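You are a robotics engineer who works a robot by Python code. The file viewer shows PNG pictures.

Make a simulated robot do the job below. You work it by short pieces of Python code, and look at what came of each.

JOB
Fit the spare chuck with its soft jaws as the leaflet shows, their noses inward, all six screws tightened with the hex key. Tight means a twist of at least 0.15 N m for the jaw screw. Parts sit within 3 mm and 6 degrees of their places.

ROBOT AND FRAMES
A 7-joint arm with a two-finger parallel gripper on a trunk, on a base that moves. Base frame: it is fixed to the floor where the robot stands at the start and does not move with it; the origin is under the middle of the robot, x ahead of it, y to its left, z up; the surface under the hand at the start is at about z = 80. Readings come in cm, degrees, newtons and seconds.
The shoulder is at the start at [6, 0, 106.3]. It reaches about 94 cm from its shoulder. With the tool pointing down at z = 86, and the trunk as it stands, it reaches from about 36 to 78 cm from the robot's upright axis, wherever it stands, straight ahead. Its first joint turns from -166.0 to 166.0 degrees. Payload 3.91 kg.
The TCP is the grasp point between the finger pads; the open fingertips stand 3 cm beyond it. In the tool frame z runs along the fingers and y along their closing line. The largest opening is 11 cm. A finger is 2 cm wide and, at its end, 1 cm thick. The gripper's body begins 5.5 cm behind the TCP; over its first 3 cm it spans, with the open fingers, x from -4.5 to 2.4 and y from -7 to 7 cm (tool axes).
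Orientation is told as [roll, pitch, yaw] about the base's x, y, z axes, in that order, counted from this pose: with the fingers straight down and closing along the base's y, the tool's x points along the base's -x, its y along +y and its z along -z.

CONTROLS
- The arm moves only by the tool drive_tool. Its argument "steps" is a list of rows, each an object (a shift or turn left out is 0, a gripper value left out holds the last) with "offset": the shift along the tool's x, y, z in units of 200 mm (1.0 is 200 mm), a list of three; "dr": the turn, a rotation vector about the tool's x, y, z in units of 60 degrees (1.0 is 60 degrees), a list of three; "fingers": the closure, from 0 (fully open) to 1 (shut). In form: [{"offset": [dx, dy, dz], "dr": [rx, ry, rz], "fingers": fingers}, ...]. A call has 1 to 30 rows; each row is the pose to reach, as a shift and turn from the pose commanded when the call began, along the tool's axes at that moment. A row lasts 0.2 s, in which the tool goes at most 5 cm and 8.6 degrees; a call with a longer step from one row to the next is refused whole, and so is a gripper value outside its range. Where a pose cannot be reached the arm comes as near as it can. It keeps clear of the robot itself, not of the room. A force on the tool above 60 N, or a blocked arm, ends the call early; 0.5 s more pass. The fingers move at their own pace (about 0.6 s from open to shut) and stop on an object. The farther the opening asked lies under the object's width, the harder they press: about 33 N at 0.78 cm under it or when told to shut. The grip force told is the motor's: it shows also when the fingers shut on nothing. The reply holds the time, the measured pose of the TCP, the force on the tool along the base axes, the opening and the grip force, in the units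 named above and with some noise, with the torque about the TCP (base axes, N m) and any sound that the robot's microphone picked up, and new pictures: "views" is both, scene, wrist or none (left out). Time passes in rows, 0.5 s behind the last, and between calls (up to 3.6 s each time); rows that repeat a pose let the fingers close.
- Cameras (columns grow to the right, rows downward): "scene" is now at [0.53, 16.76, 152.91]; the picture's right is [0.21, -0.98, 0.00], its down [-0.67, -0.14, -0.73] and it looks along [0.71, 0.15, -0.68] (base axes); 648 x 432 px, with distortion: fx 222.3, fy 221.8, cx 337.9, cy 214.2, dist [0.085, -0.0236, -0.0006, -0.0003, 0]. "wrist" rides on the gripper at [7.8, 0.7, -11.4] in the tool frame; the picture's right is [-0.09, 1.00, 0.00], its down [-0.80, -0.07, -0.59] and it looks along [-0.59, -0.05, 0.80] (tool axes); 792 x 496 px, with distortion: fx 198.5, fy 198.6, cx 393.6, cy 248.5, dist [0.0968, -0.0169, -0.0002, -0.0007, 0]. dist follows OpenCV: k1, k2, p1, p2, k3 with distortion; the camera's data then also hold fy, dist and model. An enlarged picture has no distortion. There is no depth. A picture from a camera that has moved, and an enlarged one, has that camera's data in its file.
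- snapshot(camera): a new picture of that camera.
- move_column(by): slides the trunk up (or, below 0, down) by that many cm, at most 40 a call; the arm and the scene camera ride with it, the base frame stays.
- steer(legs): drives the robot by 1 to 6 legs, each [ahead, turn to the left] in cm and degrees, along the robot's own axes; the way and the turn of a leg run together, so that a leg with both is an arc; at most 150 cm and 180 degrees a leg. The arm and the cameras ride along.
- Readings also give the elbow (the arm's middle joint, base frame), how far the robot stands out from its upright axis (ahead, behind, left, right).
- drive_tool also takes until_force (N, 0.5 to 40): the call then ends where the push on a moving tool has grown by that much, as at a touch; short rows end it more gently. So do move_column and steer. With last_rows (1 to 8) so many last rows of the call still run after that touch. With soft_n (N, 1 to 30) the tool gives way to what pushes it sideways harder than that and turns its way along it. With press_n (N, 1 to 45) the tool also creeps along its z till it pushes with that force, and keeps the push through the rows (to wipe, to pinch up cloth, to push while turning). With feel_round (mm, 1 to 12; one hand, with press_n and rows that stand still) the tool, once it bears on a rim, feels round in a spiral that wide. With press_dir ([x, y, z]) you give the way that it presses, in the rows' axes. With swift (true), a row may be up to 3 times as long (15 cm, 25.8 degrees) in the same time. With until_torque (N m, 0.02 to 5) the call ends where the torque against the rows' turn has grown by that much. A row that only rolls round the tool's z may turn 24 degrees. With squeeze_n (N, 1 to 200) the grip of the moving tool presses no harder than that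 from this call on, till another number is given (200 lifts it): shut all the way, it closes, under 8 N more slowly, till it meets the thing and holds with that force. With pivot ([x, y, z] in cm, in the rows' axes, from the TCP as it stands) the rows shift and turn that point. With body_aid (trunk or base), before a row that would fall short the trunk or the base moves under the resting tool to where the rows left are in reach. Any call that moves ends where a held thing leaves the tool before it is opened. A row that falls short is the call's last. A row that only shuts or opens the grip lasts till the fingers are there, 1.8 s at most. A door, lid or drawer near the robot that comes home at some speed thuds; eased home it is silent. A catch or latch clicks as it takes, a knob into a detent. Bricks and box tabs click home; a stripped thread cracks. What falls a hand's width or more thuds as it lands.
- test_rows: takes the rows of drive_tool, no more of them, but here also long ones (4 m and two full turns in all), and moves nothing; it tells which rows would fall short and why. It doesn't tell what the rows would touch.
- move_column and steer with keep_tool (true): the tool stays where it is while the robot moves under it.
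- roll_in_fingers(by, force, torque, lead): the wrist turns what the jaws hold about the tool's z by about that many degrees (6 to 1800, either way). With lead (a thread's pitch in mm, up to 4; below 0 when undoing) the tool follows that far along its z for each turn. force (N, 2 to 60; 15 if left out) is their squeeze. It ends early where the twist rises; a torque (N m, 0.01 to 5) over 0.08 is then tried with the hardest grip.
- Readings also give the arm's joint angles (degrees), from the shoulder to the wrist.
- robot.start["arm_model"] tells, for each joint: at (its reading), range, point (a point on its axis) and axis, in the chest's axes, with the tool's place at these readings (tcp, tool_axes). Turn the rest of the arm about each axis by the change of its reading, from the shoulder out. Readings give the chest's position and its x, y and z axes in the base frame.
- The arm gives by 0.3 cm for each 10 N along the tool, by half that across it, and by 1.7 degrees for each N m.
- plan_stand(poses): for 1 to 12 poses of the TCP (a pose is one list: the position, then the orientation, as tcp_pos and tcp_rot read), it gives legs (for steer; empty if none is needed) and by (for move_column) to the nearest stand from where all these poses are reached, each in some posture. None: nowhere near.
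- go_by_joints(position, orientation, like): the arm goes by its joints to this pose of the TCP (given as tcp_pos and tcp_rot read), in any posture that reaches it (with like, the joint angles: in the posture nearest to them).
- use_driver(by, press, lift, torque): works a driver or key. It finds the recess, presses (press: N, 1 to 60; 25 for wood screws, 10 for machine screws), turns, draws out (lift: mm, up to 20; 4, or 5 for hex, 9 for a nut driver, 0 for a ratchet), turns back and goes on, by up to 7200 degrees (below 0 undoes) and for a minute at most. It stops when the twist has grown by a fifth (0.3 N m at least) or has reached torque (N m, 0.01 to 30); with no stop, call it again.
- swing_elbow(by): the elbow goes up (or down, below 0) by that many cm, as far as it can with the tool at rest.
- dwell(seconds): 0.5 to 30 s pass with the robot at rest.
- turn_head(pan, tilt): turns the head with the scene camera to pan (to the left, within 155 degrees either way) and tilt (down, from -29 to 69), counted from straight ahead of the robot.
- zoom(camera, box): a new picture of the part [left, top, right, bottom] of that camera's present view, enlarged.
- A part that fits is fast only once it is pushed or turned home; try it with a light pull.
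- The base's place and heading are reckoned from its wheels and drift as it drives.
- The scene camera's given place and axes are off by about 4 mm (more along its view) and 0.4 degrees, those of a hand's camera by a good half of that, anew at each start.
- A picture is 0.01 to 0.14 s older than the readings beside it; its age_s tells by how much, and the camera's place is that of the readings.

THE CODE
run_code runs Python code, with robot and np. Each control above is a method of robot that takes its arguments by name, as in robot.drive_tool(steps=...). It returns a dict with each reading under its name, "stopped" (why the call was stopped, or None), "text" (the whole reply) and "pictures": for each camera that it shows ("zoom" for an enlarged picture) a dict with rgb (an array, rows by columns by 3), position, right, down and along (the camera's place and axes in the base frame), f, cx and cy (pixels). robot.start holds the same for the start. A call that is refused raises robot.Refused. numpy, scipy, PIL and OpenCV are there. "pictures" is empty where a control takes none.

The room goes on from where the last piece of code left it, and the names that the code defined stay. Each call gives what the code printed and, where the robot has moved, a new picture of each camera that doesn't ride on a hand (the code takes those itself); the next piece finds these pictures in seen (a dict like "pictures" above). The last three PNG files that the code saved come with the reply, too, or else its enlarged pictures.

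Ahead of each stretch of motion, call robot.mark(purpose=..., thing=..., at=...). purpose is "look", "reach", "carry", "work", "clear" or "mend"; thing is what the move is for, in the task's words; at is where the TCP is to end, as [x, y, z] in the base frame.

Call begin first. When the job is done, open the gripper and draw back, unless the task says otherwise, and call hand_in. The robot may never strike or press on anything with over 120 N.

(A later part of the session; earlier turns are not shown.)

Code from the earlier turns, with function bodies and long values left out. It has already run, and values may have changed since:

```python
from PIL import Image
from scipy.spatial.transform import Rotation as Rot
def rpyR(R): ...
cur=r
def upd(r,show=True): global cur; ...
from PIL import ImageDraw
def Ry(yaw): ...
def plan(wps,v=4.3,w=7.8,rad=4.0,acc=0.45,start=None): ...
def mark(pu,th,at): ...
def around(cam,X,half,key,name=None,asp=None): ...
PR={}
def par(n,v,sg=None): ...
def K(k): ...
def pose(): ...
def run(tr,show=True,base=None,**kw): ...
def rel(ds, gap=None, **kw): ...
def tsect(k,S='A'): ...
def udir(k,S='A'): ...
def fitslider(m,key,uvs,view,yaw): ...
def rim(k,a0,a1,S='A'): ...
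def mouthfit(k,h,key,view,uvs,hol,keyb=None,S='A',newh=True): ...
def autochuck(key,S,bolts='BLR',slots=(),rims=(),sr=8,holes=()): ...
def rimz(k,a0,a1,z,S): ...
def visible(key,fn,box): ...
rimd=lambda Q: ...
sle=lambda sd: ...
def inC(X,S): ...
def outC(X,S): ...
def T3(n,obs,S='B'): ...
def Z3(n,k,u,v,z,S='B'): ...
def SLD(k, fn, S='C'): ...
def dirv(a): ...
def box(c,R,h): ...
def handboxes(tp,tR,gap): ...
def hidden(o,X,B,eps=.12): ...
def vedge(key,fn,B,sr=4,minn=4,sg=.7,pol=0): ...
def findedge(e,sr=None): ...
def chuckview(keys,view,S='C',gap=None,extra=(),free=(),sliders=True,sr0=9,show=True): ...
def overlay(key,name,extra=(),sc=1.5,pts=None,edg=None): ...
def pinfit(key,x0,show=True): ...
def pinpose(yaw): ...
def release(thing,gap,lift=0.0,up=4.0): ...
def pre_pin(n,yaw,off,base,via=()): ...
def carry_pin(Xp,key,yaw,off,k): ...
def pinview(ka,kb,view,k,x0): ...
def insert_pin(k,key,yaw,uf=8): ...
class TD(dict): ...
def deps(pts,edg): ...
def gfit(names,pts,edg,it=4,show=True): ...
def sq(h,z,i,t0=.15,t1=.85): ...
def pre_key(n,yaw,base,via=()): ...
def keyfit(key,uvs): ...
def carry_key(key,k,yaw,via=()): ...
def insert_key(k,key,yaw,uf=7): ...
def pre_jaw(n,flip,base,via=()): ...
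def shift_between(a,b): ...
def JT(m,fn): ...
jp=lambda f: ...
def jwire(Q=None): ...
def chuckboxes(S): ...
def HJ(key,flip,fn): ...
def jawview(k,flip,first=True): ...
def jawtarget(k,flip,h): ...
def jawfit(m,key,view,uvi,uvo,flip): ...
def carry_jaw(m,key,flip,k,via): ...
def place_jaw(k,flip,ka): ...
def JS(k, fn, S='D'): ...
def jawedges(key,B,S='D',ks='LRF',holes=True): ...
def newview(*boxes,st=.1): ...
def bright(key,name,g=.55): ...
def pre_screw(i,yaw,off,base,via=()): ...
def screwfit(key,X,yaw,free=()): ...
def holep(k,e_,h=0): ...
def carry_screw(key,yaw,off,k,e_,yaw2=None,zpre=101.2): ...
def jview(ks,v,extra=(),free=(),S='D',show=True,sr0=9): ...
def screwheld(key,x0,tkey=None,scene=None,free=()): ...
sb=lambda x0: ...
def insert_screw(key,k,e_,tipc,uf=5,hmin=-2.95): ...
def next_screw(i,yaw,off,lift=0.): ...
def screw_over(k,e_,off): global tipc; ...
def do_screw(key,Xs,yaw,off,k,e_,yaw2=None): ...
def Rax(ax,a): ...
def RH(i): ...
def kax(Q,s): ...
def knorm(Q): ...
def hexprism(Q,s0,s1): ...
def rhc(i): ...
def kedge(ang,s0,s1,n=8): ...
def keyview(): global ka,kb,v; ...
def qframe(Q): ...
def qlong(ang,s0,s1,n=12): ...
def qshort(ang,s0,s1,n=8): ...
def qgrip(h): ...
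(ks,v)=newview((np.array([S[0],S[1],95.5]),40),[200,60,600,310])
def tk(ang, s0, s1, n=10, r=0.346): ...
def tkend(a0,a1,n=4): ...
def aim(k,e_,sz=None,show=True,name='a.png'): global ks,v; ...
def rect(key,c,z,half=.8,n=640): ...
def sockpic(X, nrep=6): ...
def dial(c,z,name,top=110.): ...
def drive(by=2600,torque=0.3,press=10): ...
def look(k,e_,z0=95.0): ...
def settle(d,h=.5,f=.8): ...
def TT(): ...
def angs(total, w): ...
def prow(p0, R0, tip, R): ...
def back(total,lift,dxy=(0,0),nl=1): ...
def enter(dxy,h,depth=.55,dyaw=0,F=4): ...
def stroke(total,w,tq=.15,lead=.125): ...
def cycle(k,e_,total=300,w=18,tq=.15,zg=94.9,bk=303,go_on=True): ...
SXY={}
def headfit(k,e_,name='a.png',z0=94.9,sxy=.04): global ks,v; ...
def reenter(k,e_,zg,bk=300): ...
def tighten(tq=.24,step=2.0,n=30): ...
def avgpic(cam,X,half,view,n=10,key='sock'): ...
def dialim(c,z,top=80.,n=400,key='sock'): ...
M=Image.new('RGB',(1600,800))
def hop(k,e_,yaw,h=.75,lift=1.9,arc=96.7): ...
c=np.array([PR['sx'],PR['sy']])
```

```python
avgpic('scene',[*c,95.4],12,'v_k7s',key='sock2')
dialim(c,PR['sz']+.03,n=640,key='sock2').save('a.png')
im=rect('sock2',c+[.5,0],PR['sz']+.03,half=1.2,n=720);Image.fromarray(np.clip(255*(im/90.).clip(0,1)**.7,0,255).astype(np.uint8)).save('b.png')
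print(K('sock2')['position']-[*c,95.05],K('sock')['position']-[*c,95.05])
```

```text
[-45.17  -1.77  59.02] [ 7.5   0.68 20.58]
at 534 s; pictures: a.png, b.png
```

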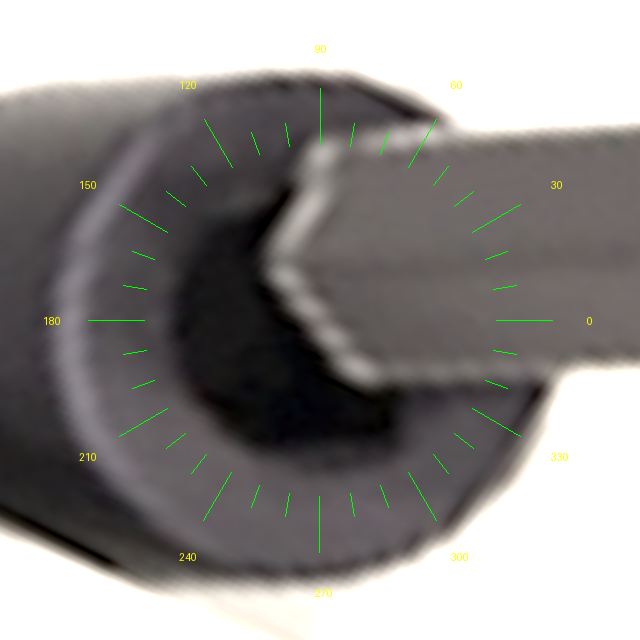

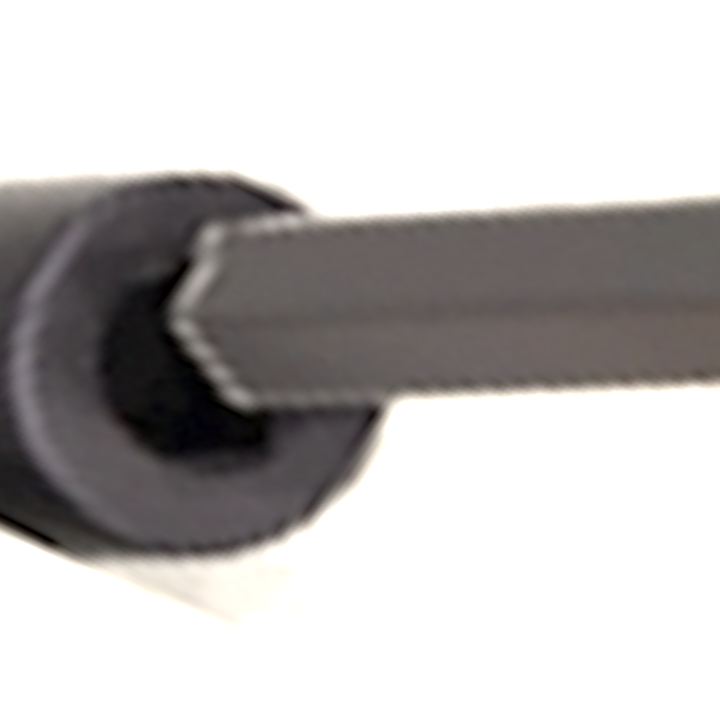

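```python
par('tz',8.72,.08)
rel([[.03,-.09,-.05],[.05,-.15,-.1]],until_force=4)
d=headfit('L',-1,z0=95.04)
c=np.array([PR['sx'],PR['sy']])
def two(c,z,name='b.png'):
    sockpic([*c,z],8);avgpic('scene',[*c,z+.3],12,'v_k7s',key='sock2',n=8)
    M=Image.new('RGB',(1280,640));M.paste(dialim(c,z,n=640),(0,0));M.paste(dialim(c,z,n=640,key='sock2'),(640,0));M.save(name)
two(c,PR['sz']+.03)
```

```text
t 535.2 pos [71.75, 38.36, 104.0] rot [0.1, 0.0, -173.3] F [0.1, -0.5, 0.8] T [-0.03, 0.01, 0.0] gap 0.52 gf 33.4 q [-28.3, 17.0, 9.6, 115.8, -3.9, 47.5, -161.0] chz 110.21 STOP: None
  >> joints allow a turn about the tool's z of: [360.0, -70.0]
fit rms 0.31 n 26 tip-head [ 0.03 -0.03  0.43] head-hole [0.07 0.05] head top above jaw 1.242 rot [   0.14   -0.15 -173.26]
at 535 s; pictures: scene, a.png, b.png
```

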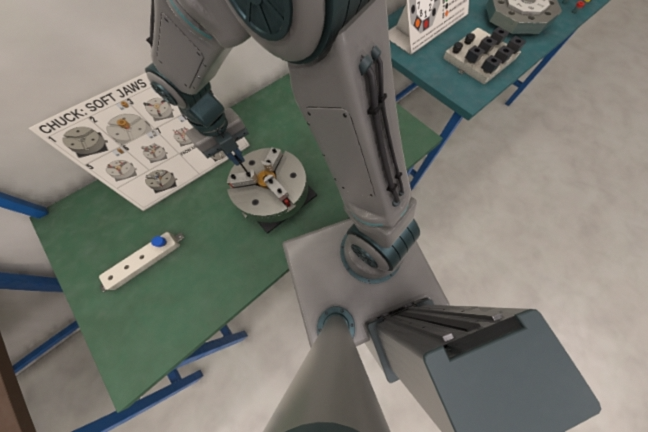

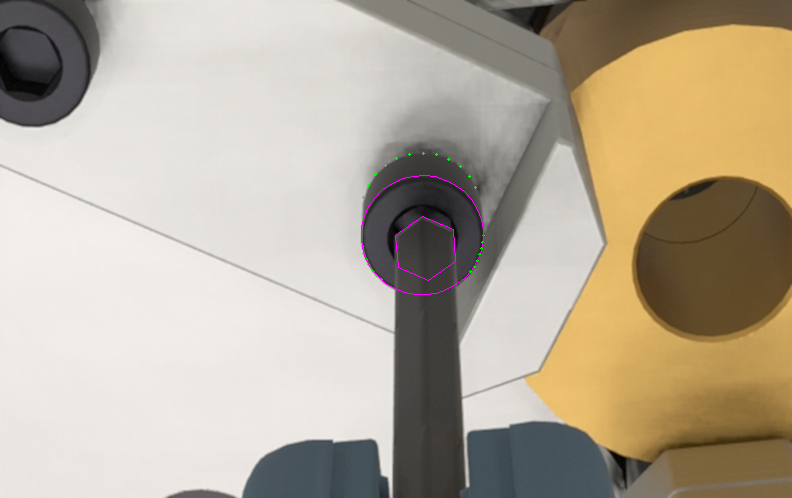

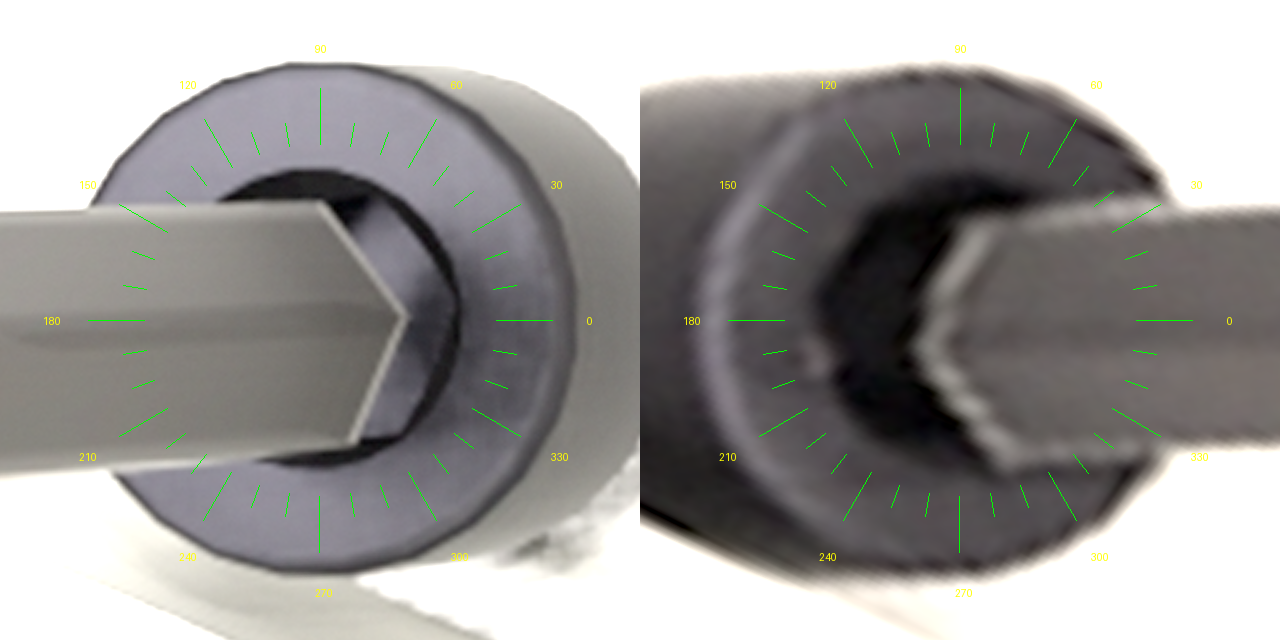

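```python
SXY[('L',-1)]=c.copy()
mark('work','jaw screw',pose()[0]+[0,0,-.8])
enter((-.01,.015),.33,depth=.55)
d=headfit('L',-1,z0=95.03,name='b.png')
if d[2]<-.2:
    an=stroke(300,18)
    d=headfit('L',-1,z0=94.93)
```

```text
t 536.9 pos [71.65, 38.37, 103.43] rot [0.1, 0.0, -173.3] F [1.2, 0.0, 0.1] T [0.05, -0.04, 0.01] gap 0.52 gf 33.2 q [-28.3, 17.7, 9.6, 116.2, -4.1, 46.4, -160.8] chz 110.21 STOP: None
  >> joints allow a turn about the tool's z of: [360.0, -60.0]
tip moved [-0.13  0.06 -0.78] depth below head top 0.45
fit rms 0.81 n 25 tip-head [ 0.   -0.02 -0.4 ] head-hole [0.08 0.04] head top above jaw 1.287 rot [   0.07   -0.07 -173.26]
t 541.2 pos [71.8, 38.16, 103.15] rot [0.3, 0.1, -113.0] F [0.6, 1.4, 0.4] T [0.15, 0.02, 0.0] gap 0.51 gf 33.1 q [-79.9, 26.1, -53.5, 116.5, 27.3, 50.4, 110.0] chz 110.25 STOP: None
  >> joints allow a turn about the tool's z of: [90.0, -360.0]
turned 299.7 tip moved [ 0.16  0.06 -0.16]
fit rms 0.51 n 24 tip-head [ 0.02 -0.   -0.38] head-hole [0.08 0.03] head top above jaw 1.187 rot [   0.25    0.05 -113.05]
at 541 s; pictures: scene, b.png, a.png
```

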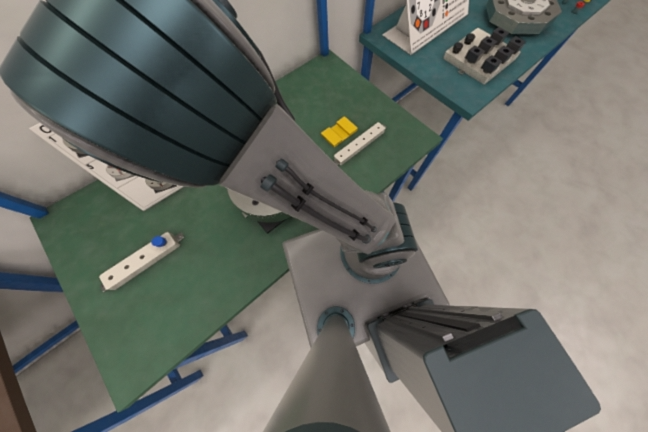

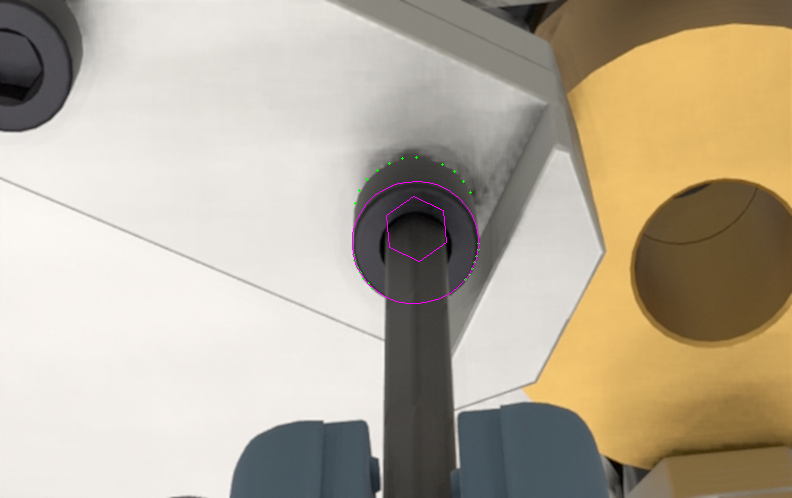

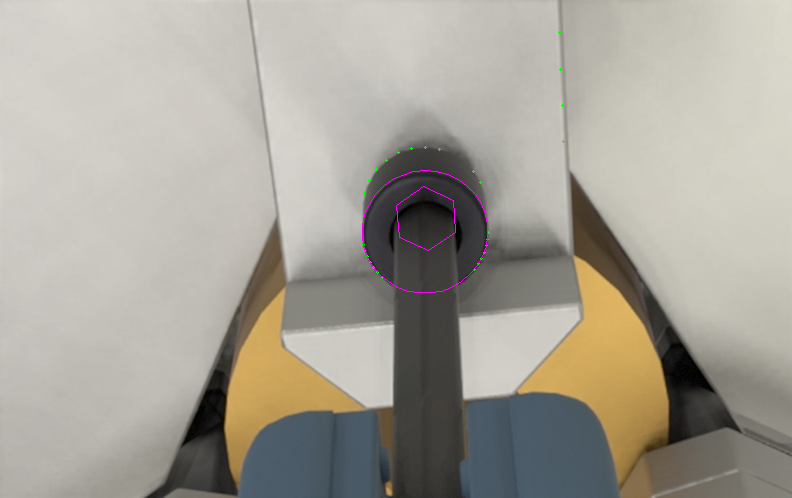

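```python
def reenter(k,e_,zg,bk=300):
    back(bk,.72,nl=2)
    d=headfit(k,e_,z0=zg,name='b.png')
    dxy=-d[:2]*.6 if np.linalg.norm(d[:2])>.04 else (0,0)
    enter(dxy,max(.2,min(d[2],.45)),depth=.55)
    d=headfit(k,e_,z0=zg,name='b.png')
    if d[2]>-.22: print('NOT IN');return False
    return True
for i,zg in enumerate((94.93,94.83)):
    if not reenter('L',-1,zg,bk=302 if i==0 else 300): break
    an=stroke(300,18)
    if cur['stopped']: break
d=headfit('L',-1,z0=94.72)
```

```text
t 545.1 pos [71.65, 38.33, 103.88] rot [0.1, -0.2, -171.1] F [0.7, 0.4, -0.6] T [0.0, 0.0, 0.03] gap 0.51 gf 33.2 q [-30.1, 17.1, 7.4, 115.8, -2.9, 47.4, -164.0] chz 110.22 STOP: None
  >> joints allow a turn about the tool's z of: [360.0, -10.0]
fit rms 0.71 n 26 tip-head [0.01 0.08 0.32] head-hole [ 0.05 -0.  ] head top above jaw 1.156 rot [   0.04   -0.16 -171.29]
t 546.6 pos [71.64, 38.38, 103.28] rot [0.1, -0.3, -171.2] F [-0.7, -0.7, 2.6] T [-0.03, 0.06, 0.02] gap 0.51 gf 33.0 q [-30.2, 17.8, 7.4, 116.1, -3.1, 46.4, -163.7] chz 110.23 STOP: None
  >> joints allow a turn about the tool's z of: [360.0, -10.0]
tip moved [ 0.05 -0.02 -0.53] depth below head top 0.21
fit rms 0.56 n 25 tip-head [ 0.01 -0.01 -0.38] head-hole [0.07 0.01] head top above jaw 1.165 rot [   0.21   -0.24 -171.29]
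t 550.7 pos [71.82, 38.12, 103.21] rot [0.2, 0.2, -111.4] F [0.0, 1.3, 3.7] T [0.06, -0.03, 0.03] gap 0.51 gf 33.8 q [-81.5, 27.2, -55.9, 116.6, 29.5, 50.8, 106.4] chz 110.23 STOP: None
  >> joints allow a turn about the tool's z of: [100.0, -310.0]
turned 300.2 tip moved [ 0.05  0.11 -0.09]
t 554.6 pos [71.83, 38.38, 103.72] rot [0.3, -0.5, -171.3] F [0.4, -0.3, -0.5] T [-0.02, 0.0, -0.01] gap 0.51 gf 32.7 q [-30.7, 17.5, 6.9, 115.5, -3.0, 47.6, -163.7] chz 110.14 STOP: None
  >> joints allow a turn about the tool's z of: [360.0, -10.0]
fit rms 0.59 n 24 tip-head [0.02 0.05 0.21] head-hole [ 0.06 -0.  ] head top above jaw 1.059 rot [   0.37   -0.55 -171.31]
t 556.1 pos [71.75, 38.42, 103.09] rot [0.1, -0.4, -171.4] F [1.1, 0.7, 2.3] T [0.09, -0.03, 0.0] gap 0.51 gf 33.1 q [-30.6, 17.9, 6.9, 116.1, -3.0, 46.4, -163.7] chz 110.14 STOP: None
  >> joints allow a turn about the tool's z of: [360.0, -10.0]
tip moved [-0.03  0.09 -0.56] depth below head top 0.34
fit rms 0.52 n 24 tip-head [-0.01 -0.02 -0.37] head-hole [0.04 0.02] head top above jaw 1.072 rot [   0.42   -0.33 -171.4 ]
t 560.1 pos [71.82, 38.26, 103.02] rot [-0.2, -0.5, -111.6] F [-1.1, 0.2, 3.1] T [0.01, 0.0, 0.0] gap 0.51 gf 32.5 q [-82.2, 28.7, -57.2, 116.0, 30.3, 52.2, 105.9] chz 110.22 STOP: None
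  >> joints allow a turn about the tool's z of: [100.0, -310.0]
turned 300.2 tip moved [ 0.14  0.05 -0.05]
fit rms 0.54 n 25 tip-head [ 0.01 -0.03 -0.4 ] head-hole [0.05 0.01] head top above jaw 1.016 rot [  -0.27   -0.53 -111.4 ]
at 560 s; pictures: scene, b.png, a.png
```

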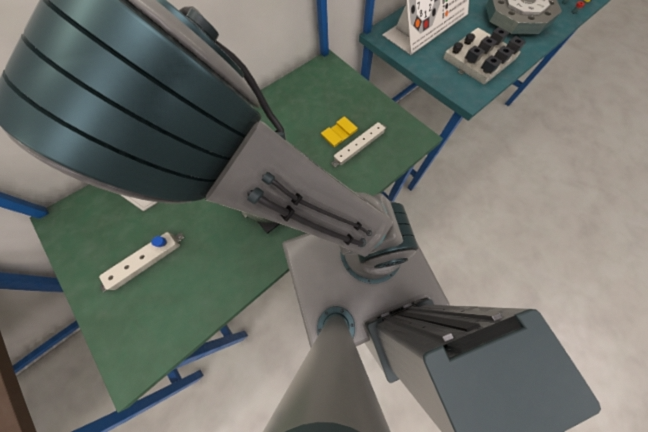

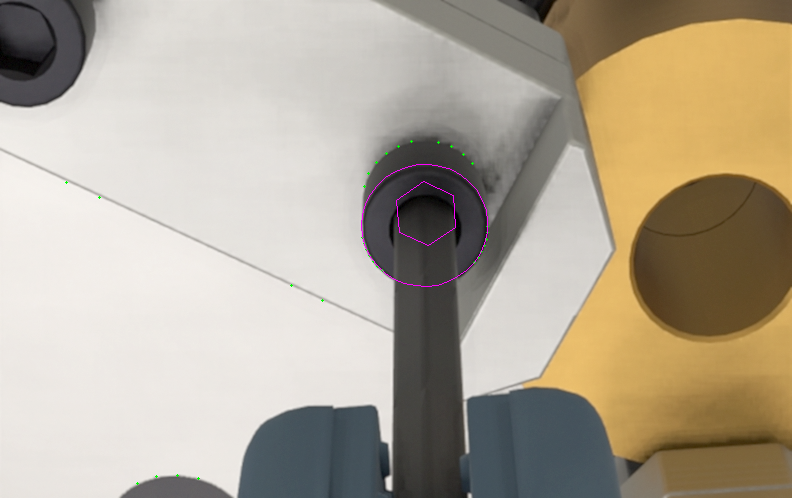

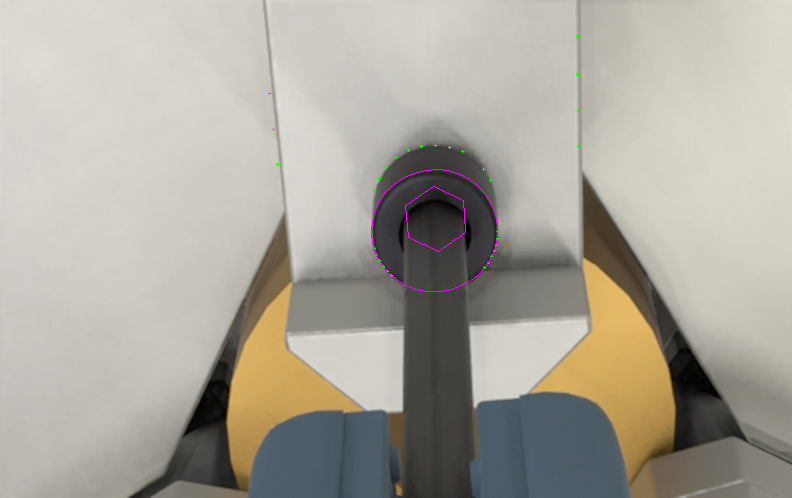

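```python
if reenter('L',-1,94.73):
    an=stroke(300,16,.12)
    d=headfit('L',-1,z0=94.62)
    if not cur['stopped'] and reenter('L',-1,94.62): print('in')
```

```text
t 563.9 pos [71.83, 38.33, 103.67] rot [0.0, -0.1, -171.2] F [-0.2, 0.1, -1.3] T [0.0, -0.01, 0.01] gap 0.51 gf 32.4 q [-31.0, 17.3, 6.4, 116.1, -2.6, 46.8, -164.2] chz 110.29 STOP: None
  >> joints allow a turn about the tool's z of: [360.0, -10.0]
fit rms 0.59 n 26 tip-head [-0.04  0.02  0.21] head-hole [0.04 0.02] head top above jaw 0.966 rot [   0.21   -0.03 -171.37]
t 565.5 pos [71.73, 38.42, 103.0] rot [0.1, -0.1, -171.4] F [0.9, 0.6, 2.4] T [0.0, -0.01, 0.02] gap 0.51 gf 32.9 q [-31.0, 17.8, 6.4, 116.4, -2.7, 46.0, -163.9] chz 110.29 STOP: None
  >> joints allow a turn about the tool's z of: [360.0, -10.0]
tip moved [-0.16 -0.06 -0.67] depth below head top 0.46
fit rms 0.79 n 25 tip-head [-0.01 -0.02 -0.36] head-hole [0.04 0.02] head top above jaw 0.97 rot [   0.26   -0.06 -171.46]
t 570.0 pos [71.87, 38.14, 102.97] rot [-0.4, 0.3, -111.3] F [0.8, 1.5, 2.6] T [0.1, 0.0, 0.0] gap 0.51 gf 32.7 q [-83.7, 29.6, -59.8, 116.5, 33.2, 52.6, 102.9] chz 110.34 STOP: None
  >> joints allow a turn about the tool's z of: [100.0, -310.0]
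turned 299.9 tip moved [ 0.14  0.07 -0.01]
fit rms 0.40 n 26 tip-head [ 0.01 -0.03 -0.36] head-hole [ 0.05 -0.01] head top above jaw 0.879 rot [  -0.2     0.28 -111.05]
t 573.7 pos [71.8, 38.34, 103.57] rot [0.2, -0.4, -171.0] F [-0.2, -0.3, -0.3] T [0.0, 0.01, 0.04] gap 0.51 gf 32.7 q [-33.5, 17.5, 3.5, 115.8, -1.6, 47.1, -165.3] chz 110.23 STOP: None
  >> joints allow a turn about the tool's z of: [360.0, -10.0]
fit rms 0.51 n 26 tip-head [ 0.   -0.06  0.24] head-hole [0.04 0.02] head top above jaw 0.847 rot [   0.52   -0.36 -171.44]
t 575.9 pos [71.86, 38.44, 103.08] rot [0.2, -0.4, -171.3] F [-0.6, 1.1, 1.3] T [-0.03, -0.01, 0.02] gap 0.51 gf 33.5 q [-33.6, 18.1, 3.5, 116.2, -1.7, 46.2, -164.9] chz 110.23 STOP: stopped in row 6: the force on the tool changed by as much as was asked; the commanded pose now lies on the row's line, as far along as the tool got
  >> joints allow a turn about the tool's z of: [360.0, -10.0] | stopped in row 6: the force on the tool changed by as much as was asked; the commanded pose now lies on the row's line, as far along as the tool got
tip moved [-0.12  0.05 -0.67] depth below head top 0.43
fit rms 0.47 n 26 tip-head [-0.02 -0.02 -0.35] head-hole [0.04 0.02] head top above jaw 0.847 rot [   0.5    -0.39 -171.36]
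in
at 576 s; pictures: scene, a.png, b.png
```

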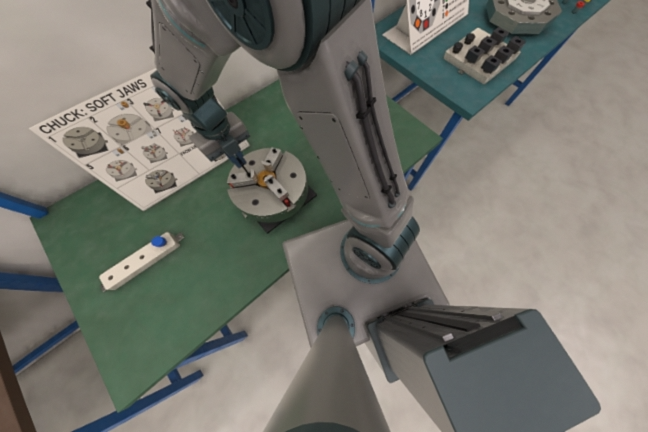

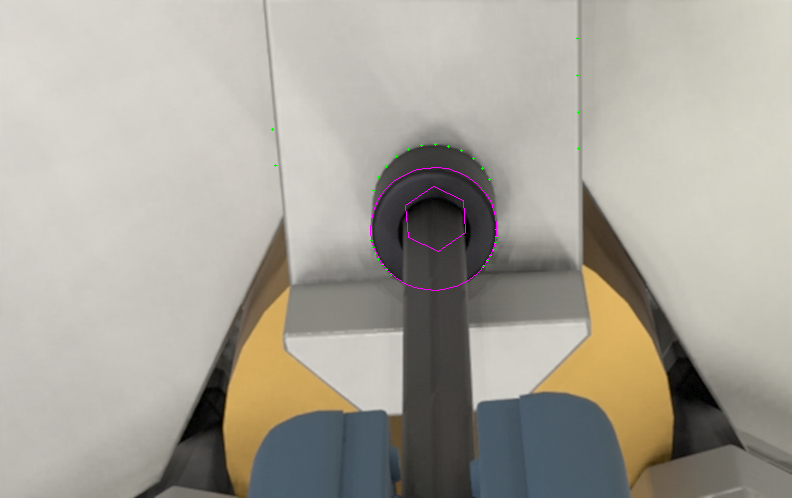

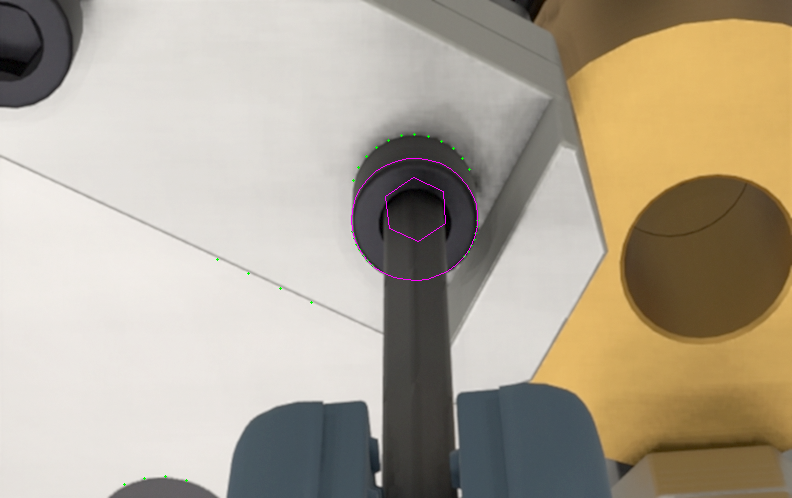

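```python
def finish(first=215):
    an=stroke(first,7.8,.10)
    if not cur['stopped']:
        an=stroke(300-first,7.8,.10)
    if not cur['stopped']: print('no seat yet');return False
    r=tighten();return bool(r['stopped'])
ok=finish()
d=headfit('L',-1,z0=94.56)
```

```text
t 582.0 pos [72.17, 38.25, 102.85] rot [-0.1, -0.3, -26.1] F [-0.2, 0.9, 0.1] T [0.18, -0.04, 0.02] gap 0.51 gf 32.6 q [-69.7, 22.7, -40.2, 116.1, 19.4, 47.7, 30.4] chz 110.22 STOP: None
  >> joints allow a turn about the tool's z of: [180.0, -280.0]
turned 214.8 tip moved [-0.01  0.1  -0.09]
t 583.7 pos [72.06, 38.2, 102.8] rot [-0.2, -0.2, -57.0] F [-0.3, -0.7, 0.5] T [-0.04, -0.03, 0.0] gap 0.52 gf 33.2 q [-74.0, 24.4, -46.0, 116.1, 23.1, 49.0, 57.7] chz 110.22 STOP: stopped in row 7: the torque grew by the amount asked; the commanded pose is now the measured one
  >> joints allow a turn about the tool's z of: [150.0, -310.0] | stopped in row 7: the torque grew by the amount asked; the commanded pose is now the measured one
turned 30.9 tip moved [ 0.13 -0.19  0.07]
t 586.0 pos [72.03, 38.24, 102.84] rot [-0.7, -0.1, -67.9] F [-0.2, 1.0, -0.7] T [-0.08, 0.09, 0.19] gap 0.52 gf 33.3 q [-75.6, 25.4, -48.2, 115.7, 24.5, 50.1, 67.4] chz 110.22 STOP: stopped in row 7: the torque grew by the amount asked; the commanded pose is now the measured one
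  >> joints allow a turn about the tool's z of: [140.0, -320.0] | stopped in row 7: the torque grew by the amount asked; the commanded pose is now the measured one
turned 10.9
fit rms 0.35 n 26 tip-head [ 0.01 -0.01 -0.28] head-hole [0.03 0.01] head top above jaw 0.744 rot [ -0.69  -0.27 -67.91]
at 586 s; pictures: scene, a.png
```

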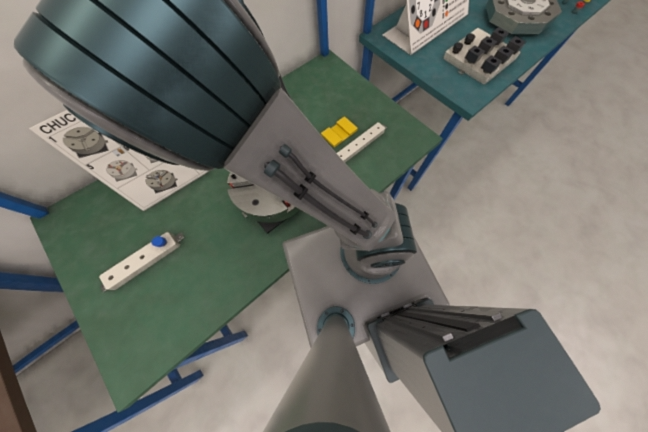

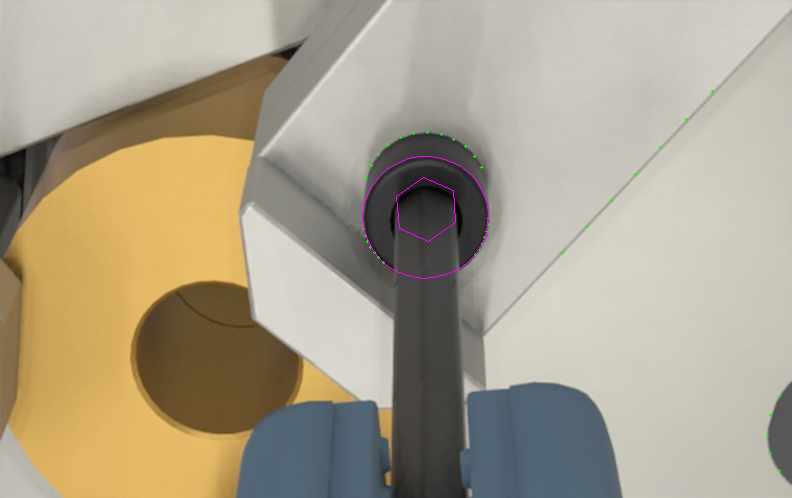

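```python
def hop(k,e_,yaw,h=.6,arc=96.6):
    p0,R0=pose();c=SXY[(k,e_)];t=TT();t0=p0+R0@t;y0=rpyR(R0)[2]
    te=np.array([c[0],c[1],95.04+h]);dy=(yaw-y0-4)%360
    if dy>345: dy-=360
    mark('reach','jaw screw',te-Ry(yaw)@t-[0,0,h+.4])
    Ra=R0@Rot.from_rotvec([0,0,-np.radians(4)]).as_matrix()
    L=[(t0,Ra),(t0+[0,0,.45],Ra),(t0+[0,0,1.1],Ra),(t0+[0,0,1.75],Ry(y0+4))]
    ta=L[-1][0];tb=te+[0,0,.45]
    N=int(max(np.linalg.norm(tb-ta)/1.6,abs(dy)/15,3))+2
    for i in range(1,N+1):
        s=i/N;u=s-np.sin(2*np.pi*s)/(2*np.pi)*.55
        q=ta+(tb-ta)*u;q[2]+=max(0,arc-(ta[2]+tb[2])/2)*np.sin(np.pi*u)
        L.append((q,Ry(y0+4+dy*u)))
    L+=[(te+[0,0,.15],Ry(yaw)),(te,Ry(yaw))]
    print('rows',len(L),'min z',min(x[0][2] for x in L[3:-2]))
    return run([(q-R@t,R,None) for q,R in L],base=(p0,R0),swift=True)
SXY[('L',1)]=holep('L',1)[:2]+[.04,.02]
hop('L',1,142)
d=headfit('L',1,z0=95.02)
c=np.array([PR['sx'],PR['sy']]);two(c,PR['sz']+.03)
print(K('sock2')['position']-[*c,95.05],K('sock')['position']-[*c,95.05])
```

```text
rows 21 min z 95.96134361184073
t 590.5 pos [73.58, 42.65, 104.32] rot [-0.1, 0.0, 141.8] F [0.2, 0.1, -0.8] T [-0.02, 0.02, -0.01] gap 0.52 gf 32.8 q [-43.6, 20.8, -3.8, 109.4, 1.8, 49.8, -117.1] chz 110.19 STOP: None
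  >> joints allow a turn about the tool's z of: [340.0, -60.0]
fit rms 0.30 n 25 tip-head [ 0.01 -0.    0.69] head-hole [0.06 0.02] head top above jaw 1.197 rot [ -0.05  -0.06 141.67]
[-46.88  -5.77  59.08] [ 5.65 -5.04 20.7 ]
at 590 s; pictures: scene, a.png, b.png
```

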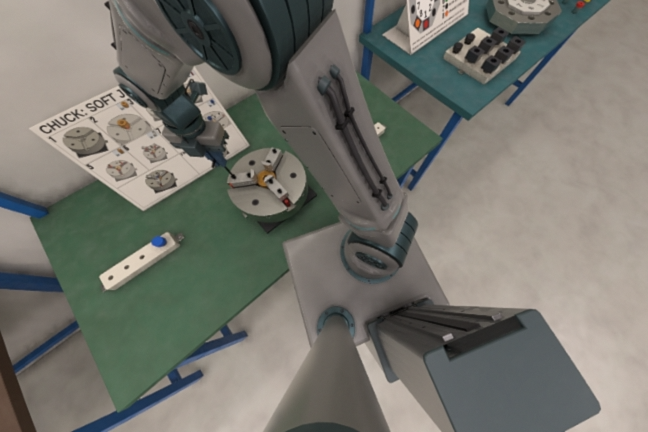

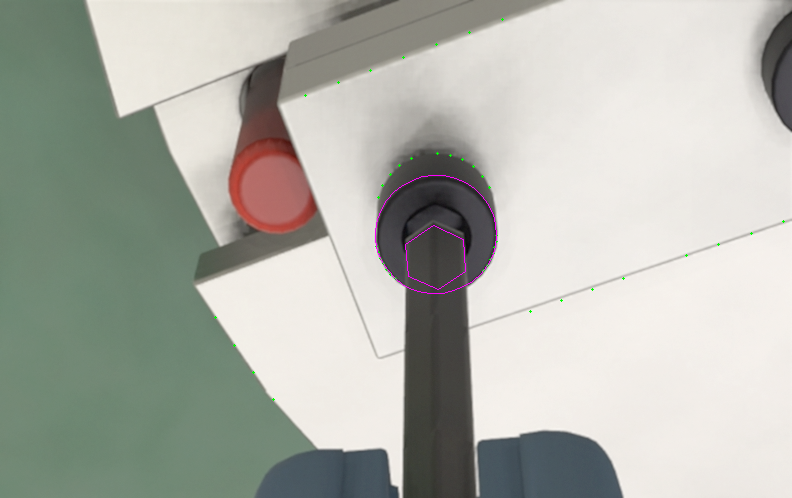

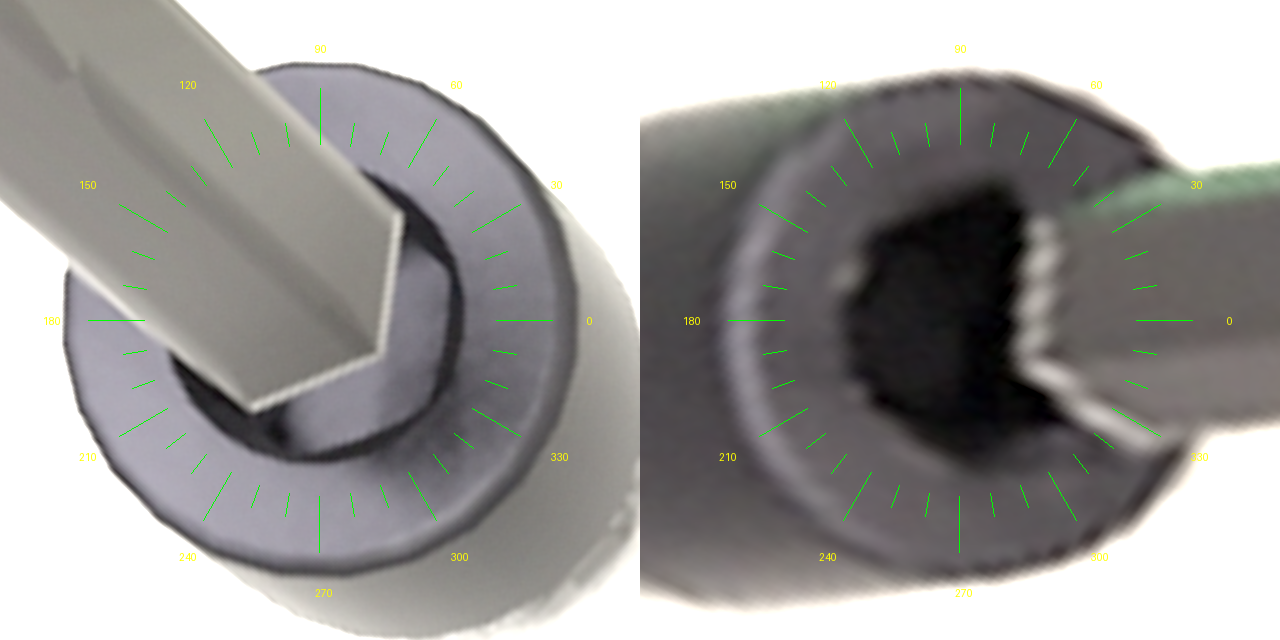

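```python
par('tz',8.80,.08);SXY[('L',1)]=c.copy()
def rundown(k,e_,dxy,h,n=3):
    mark('work','jaw screw',pose()[0]+[0,0,-h-.8])
    enter(dxy,h,depth=.55)
    d=headfit(k,e_,z0=95.03,name='b.png')
    if d[2]>-.22: print('NOT IN');return False
    stroke(300,18)
    for i in range(1,n):
        if cur['stopped']: return False
        if not reenter(k,e_,95.03-.104*i,bk=302 if i==1 else 300): return False
        stroke(300,18)
    headfit(k,e_,z0=95.03-.104*n);return not cur['stopped']
ok=rundown('L',1,(-.02,0),.53)
```

```text
t 592.0 pos [73.46, 42.63, 103.49] rot [0.1, 0.0, 141.7] F [0.2, 0.3, 0.9] T [-0.04, 0.04, 0.0] gap 0.52 gf 33.4 q [-43.5, 21.6, -3.7, 109.9, 1.8, 48.5, -117.1] chz 110.19 STOP: None
  >> joints allow a turn about the tool's z of: [340.0, -110.0]
tip moved [ 0.1   0.1  -0.95] depth below head top 0.42
fit rms 0.38 n 26 tip-head [-0.01  0.01 -0.38] head-hole [0.06 0.02] head top above jaw 1.209 rot [  0.02  -0.06 141.58]
t 596.0 pos [73.52, 42.39, 103.28] rot [-0.1, 0.2, -157.9] F [0.5, 1.5, -1.4] T [0.13, -0.04, 0.03] gap 0.52 gf 33.4 q [-91.7, 42.5, -71.6, 110.4, 46.3, 62.7, 144.1] chz 110.18 STOP: None
  >> joints allow a turn about the tool's z of: [40.0, -360.0]
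turned 299.6 tip moved [-0.06  0.18 -0.14]
t 600.0 pos [73.6, 42.57, 103.83] rot [0.4, 0.1, 143.7] F [-0.4, 0.1, 0.1] T [0.0, 0.01, 0.02] gap 0.51 gf 32.5 q [-44.7, 21.3, -5.0, 109.2, 2.1, 49.8, -119.3] chz 110.22 STOP: None
  >> joints allow a turn about the tool's z of: [340.0, -110.0]
fit rms 0.70 n 25 tip-head [ 0.04 -0.    0.3 ] head-hole [0.06 0.04] head top above jaw 1.105 rot [  0.51  -0.03 143.57]
t 601.4 pos [73.48, 42.63, 103.19] rot [0.4, 0.0, 143.6] F [0.5, -0.5, 3.1] T [-0.05, 0.04, -0.02] gap 0.51 gf 32.2 q [-44.7, 22.0, -4.9, 109.6, 2.1, 48.8, -119.1] chz 110.22 STOP: None
  >> joints allow a turn about the tool's z of: [340.0, -110.0]
tip moved [-0.01 -0.01 -0.72] depth below head top 0.42
fit rms 0.40 n 26 tip-head [-0.02  0.01 -0.33] head-hole [0.06 0.03] head top above jaw 1.076 rot [  0.59  -0.11 143.41]
t 605.4 pos [73.53, 42.43, 103.17] rot [0.1, -0.3, -156.4] F [-0.2, -0.4, 2.9] T [-0.05, 0.04, 0.01] gap 0.52 gf 32.6 q [-91.6, 43.1, -71.7, 110.1, 46.5, 63.1, 142.5] chz 110.23 STOP: None
  >> joints allow a turn about the tool's z of: [40.0, -360.0]
turned 300.0 tip moved [-0.03  0.02 -0.08]
t 609.4 pos [73.45, 42.69, 103.68] rot [0.1, 0.0, 143.7] F [0.0, 0.1, -0.7] T [0.01, 0.01, 0.0] gap 0.51 gf 32.6 q [-45.7, 21.4, -6.1, 109.5, 2.9, 49.2, -119.9] chz 110.25 STOP: None
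  >> joints allow a turn about the tool's z of: [340.0, -110.0]
fit rms 1.13 n 25 tip-head [0.   0.1  0.22] head-hole [0.08 0.02] head top above jaw 1.031 rot [  0.17  -0.14 143.53]
t 610.9 pos [73.58, 42.53, 103.17] rot [0.1, 0.1, 143.8] F [-1.1, -0.1, 3.4] T [-0.06, 0.05, 0.05] gap 0.51 gf 32.8 q [-45.5, 22.0, -6.0, 109.9, 2.9, 48.4, -120.0] chz 110.25 STOP: None
  >> joints allow a turn about the tool's z of: [340.0, -110.0]
tip moved [-0.04 -0.1  -0.66] depth below head top 0.45
fit rms 0.72 n 26 tip-head [-0.03  0.01 -0.36] head-hole [0.07 0.02] head top above jaw 1.01 rot [  0.28  -0.16 143.61]
t 615.0 pos [73.51, 42.3, 103.08] rot [-0.2, 0.2, -156.3] F [-1.3, -0.6, 4.6] T [0.07, 0.08, -0.01] gap 0.51 gf 32.8 q [-91.8, 43.7, -72.4, 110.5, 47.8, 63.3, 141.4] chz 110.27 STOP: None
  >> joints allow a turn about the tool's z of: [40.0, -360.0]
turned 300.1 tip moved [-0.03 -0.08 -0.03]
fit rms 0.90 n 24 tip-head [-0.02 -0.04 -0.36] head-hole [ 0.08 -0.04] head top above jaw 0.965 rot [  -0.21    0.24 -156.32]
at 615 s; pictures: scene, b.png, a.png
```

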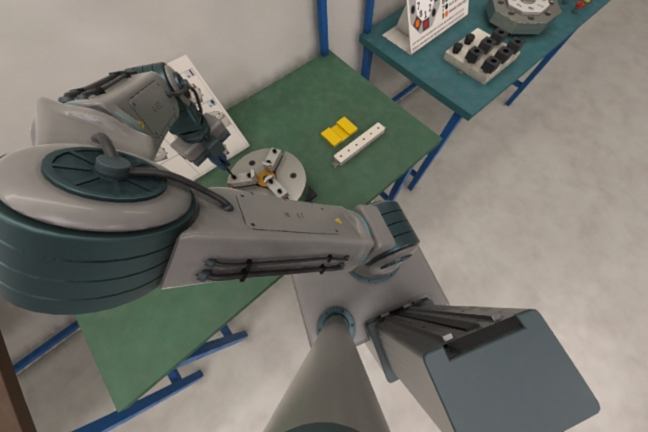

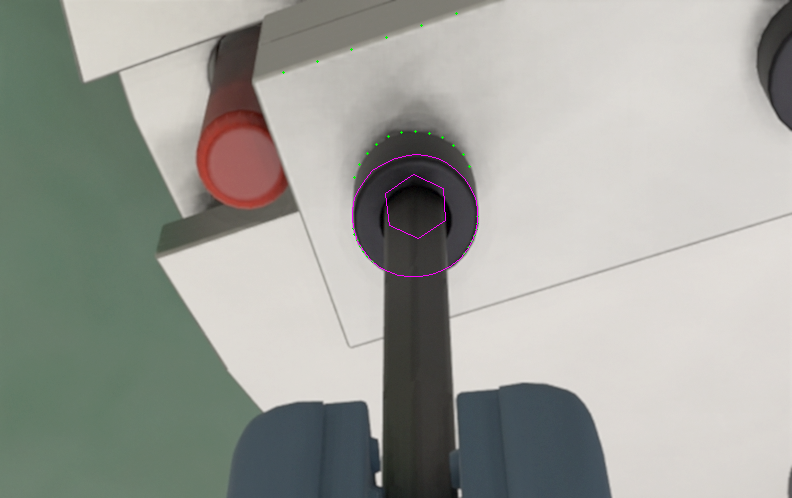

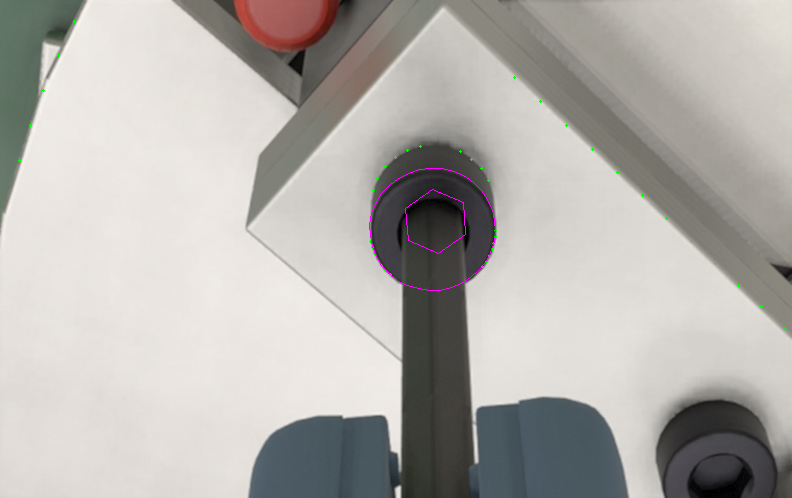

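```python
def endgame(k,e_):
    if not reenter(k,e_,94.72): return False
    stroke(300,14,.11)
    if cur['stopped']: return bool(tighten()['stopped'])
    if not reenter(k,e_,94.62): return False
    return finish()
ok=endgame('L',1);print(ok)
d=headfit('L',1,z0=94.56)
```

```text
t 618.7 pos [73.55, 42.64, 103.66] rot [0.4, 0.2, 143.8] F [-0.1, -0.1, -1.0] T [0.05, 0.01, 0.02] gap 0.51 gf 33.8 q [-46.2, 21.6, -6.8, 109.4, 2.8, 49.4, -119.9] chz 110.22 STOP: None
  >> joints allow a turn about the tool's z of: [340.0, -110.0]
fit rms 0.68 n 26 tip-head [-0.03 -0.03  0.2 ] head-hole [ 0.07 -0.01] head top above jaw 0.933 rot [  0.5    0.12 143.55]
t 620.3 pos [73.49, 42.66, 103.23] rot [0.5, 0.2, 143.6] F [-1.0, -1.0, 1.8] T [-0.03, 0.02, 0.0] gap 0.51 gf 32.6 q [-46.2, 22.1, -6.7, 109.7, 2.8, 48.6, -119.7] chz 110.22 STOP: None
  >> joints allow a turn about the tool's z of: [340.0, -110.0]
tip moved [-0.    0.04 -0.56] depth below head top 0.36
fit rms 0.38 n 24 tip-head [-0.04  0.   -0.27] head-hole [0.05 0.01] head top above jaw 0.9 rot [  0.53   0.12 143.5 ]
t 625.2 pos [73.52, 42.33, 103.09] rot [-0.1, -0.1, -156.0] F [0.5, 0.5, 1.1] T [0.1, -0.08, 0.01] gap 0.51 gf 32.7 q [-92.3, 44.8, -73.6, 110.5, 48.7, 64.3, 140.4] chz 110.21 STOP: None
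  >> joints allow a turn about the tool's z of: [40.0, -360.0]
turned 299.6 tip moved [-0.07  0.04 -0.12]
t 628.9 pos [73.57, 42.48, 103.74] rot [0.3, -0.2, 143.8] F [-0.2, -0.3, 0.0] T [0.02, 0.0, -0.01] gap 0.51 gf 32.9 q [-46.0, 21.7, -6.6, 109.5, 3.1, 49.3, -120.3] chz 110.24 STOP: None
  >> joints allow a turn about the tool's z of: [340.0, -110.0]
fit rms 0.35 n 26 tip-head [ 0.02 -0.03  0.28] head-hole [ 0.05 -0.  ] head top above jaw 0.794 rot [  0.34  -0.14 143.37]
t 630.3 pos [73.63, 42.68, 103.44] rot [0.3, -0.2, 143.6] F [0.0, -0.5, 0.3] T [0.0, -0.03, -0.01] gap 0.51 gf 32.7 q [-46.0, 21.9, -6.6, 109.5, 3.2, 49.1, -120.1] chz 110.24 STOP: stopped in row 4: the force on the tool changed by as much as was asked; the commanded pose now lies on the row's line, as far along as the tool got
  >> joints allow a turn about the tool's z of: [340.0, -110.0] | stopped in row 4: the force on the tool changed by as much as was asked; the commanded pose now lies on the row's line, as far along as the tool got
tip moved [-0.19  0.02 -0.12] depth below head top -0.17
fit rms 0.32 n 26 tip-head [0.04 0.03 0.13] head-hole [0.04 0.  ] head top above jaw 0.801 rot [  0.37  -0.23 143.38]
NOT IN
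False
fit rms 0.32 n 26 tip-head [0.04 0.03 0.13] head-hole [0.04 0.01] head top above jaw 0.799 rot [  0.38  -0.22 143.39]
at 630 s; pictures: scene, b.png, a.png
```

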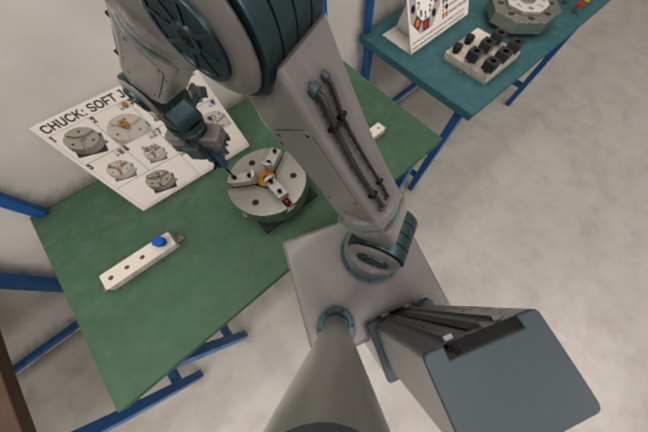

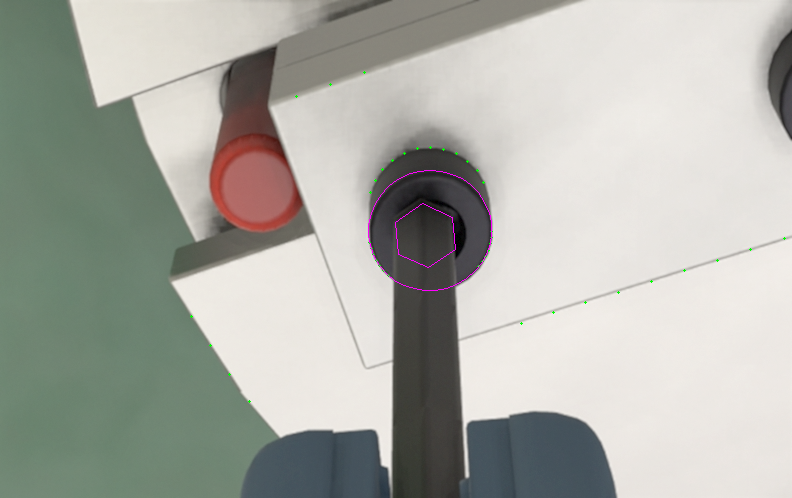

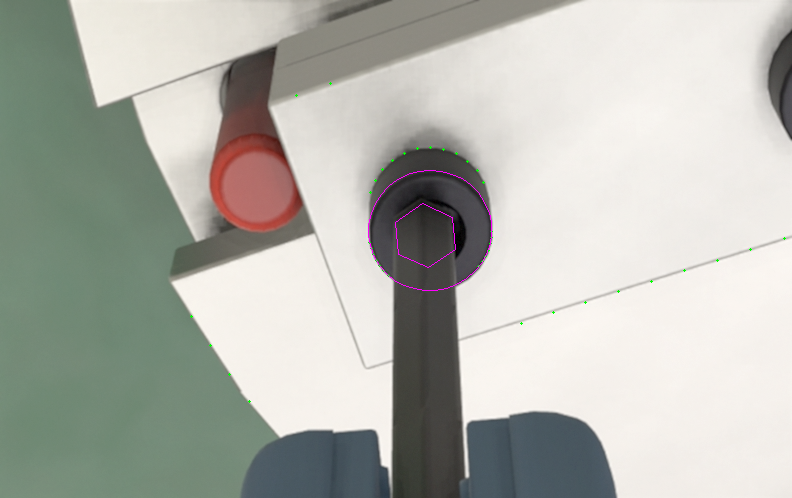

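```python
c=np.array([PR['sx'],PR['sy']]);two(c,PR['sz']+.03)
print(K('sock2')['position']-[*c,94.6],K('sock')['position']-[*c,94.6])
```

```text
[-46.89  -5.78  59.58] [ 5.95 -4.74 20.26]
at 630 s; pictures: b.png
```

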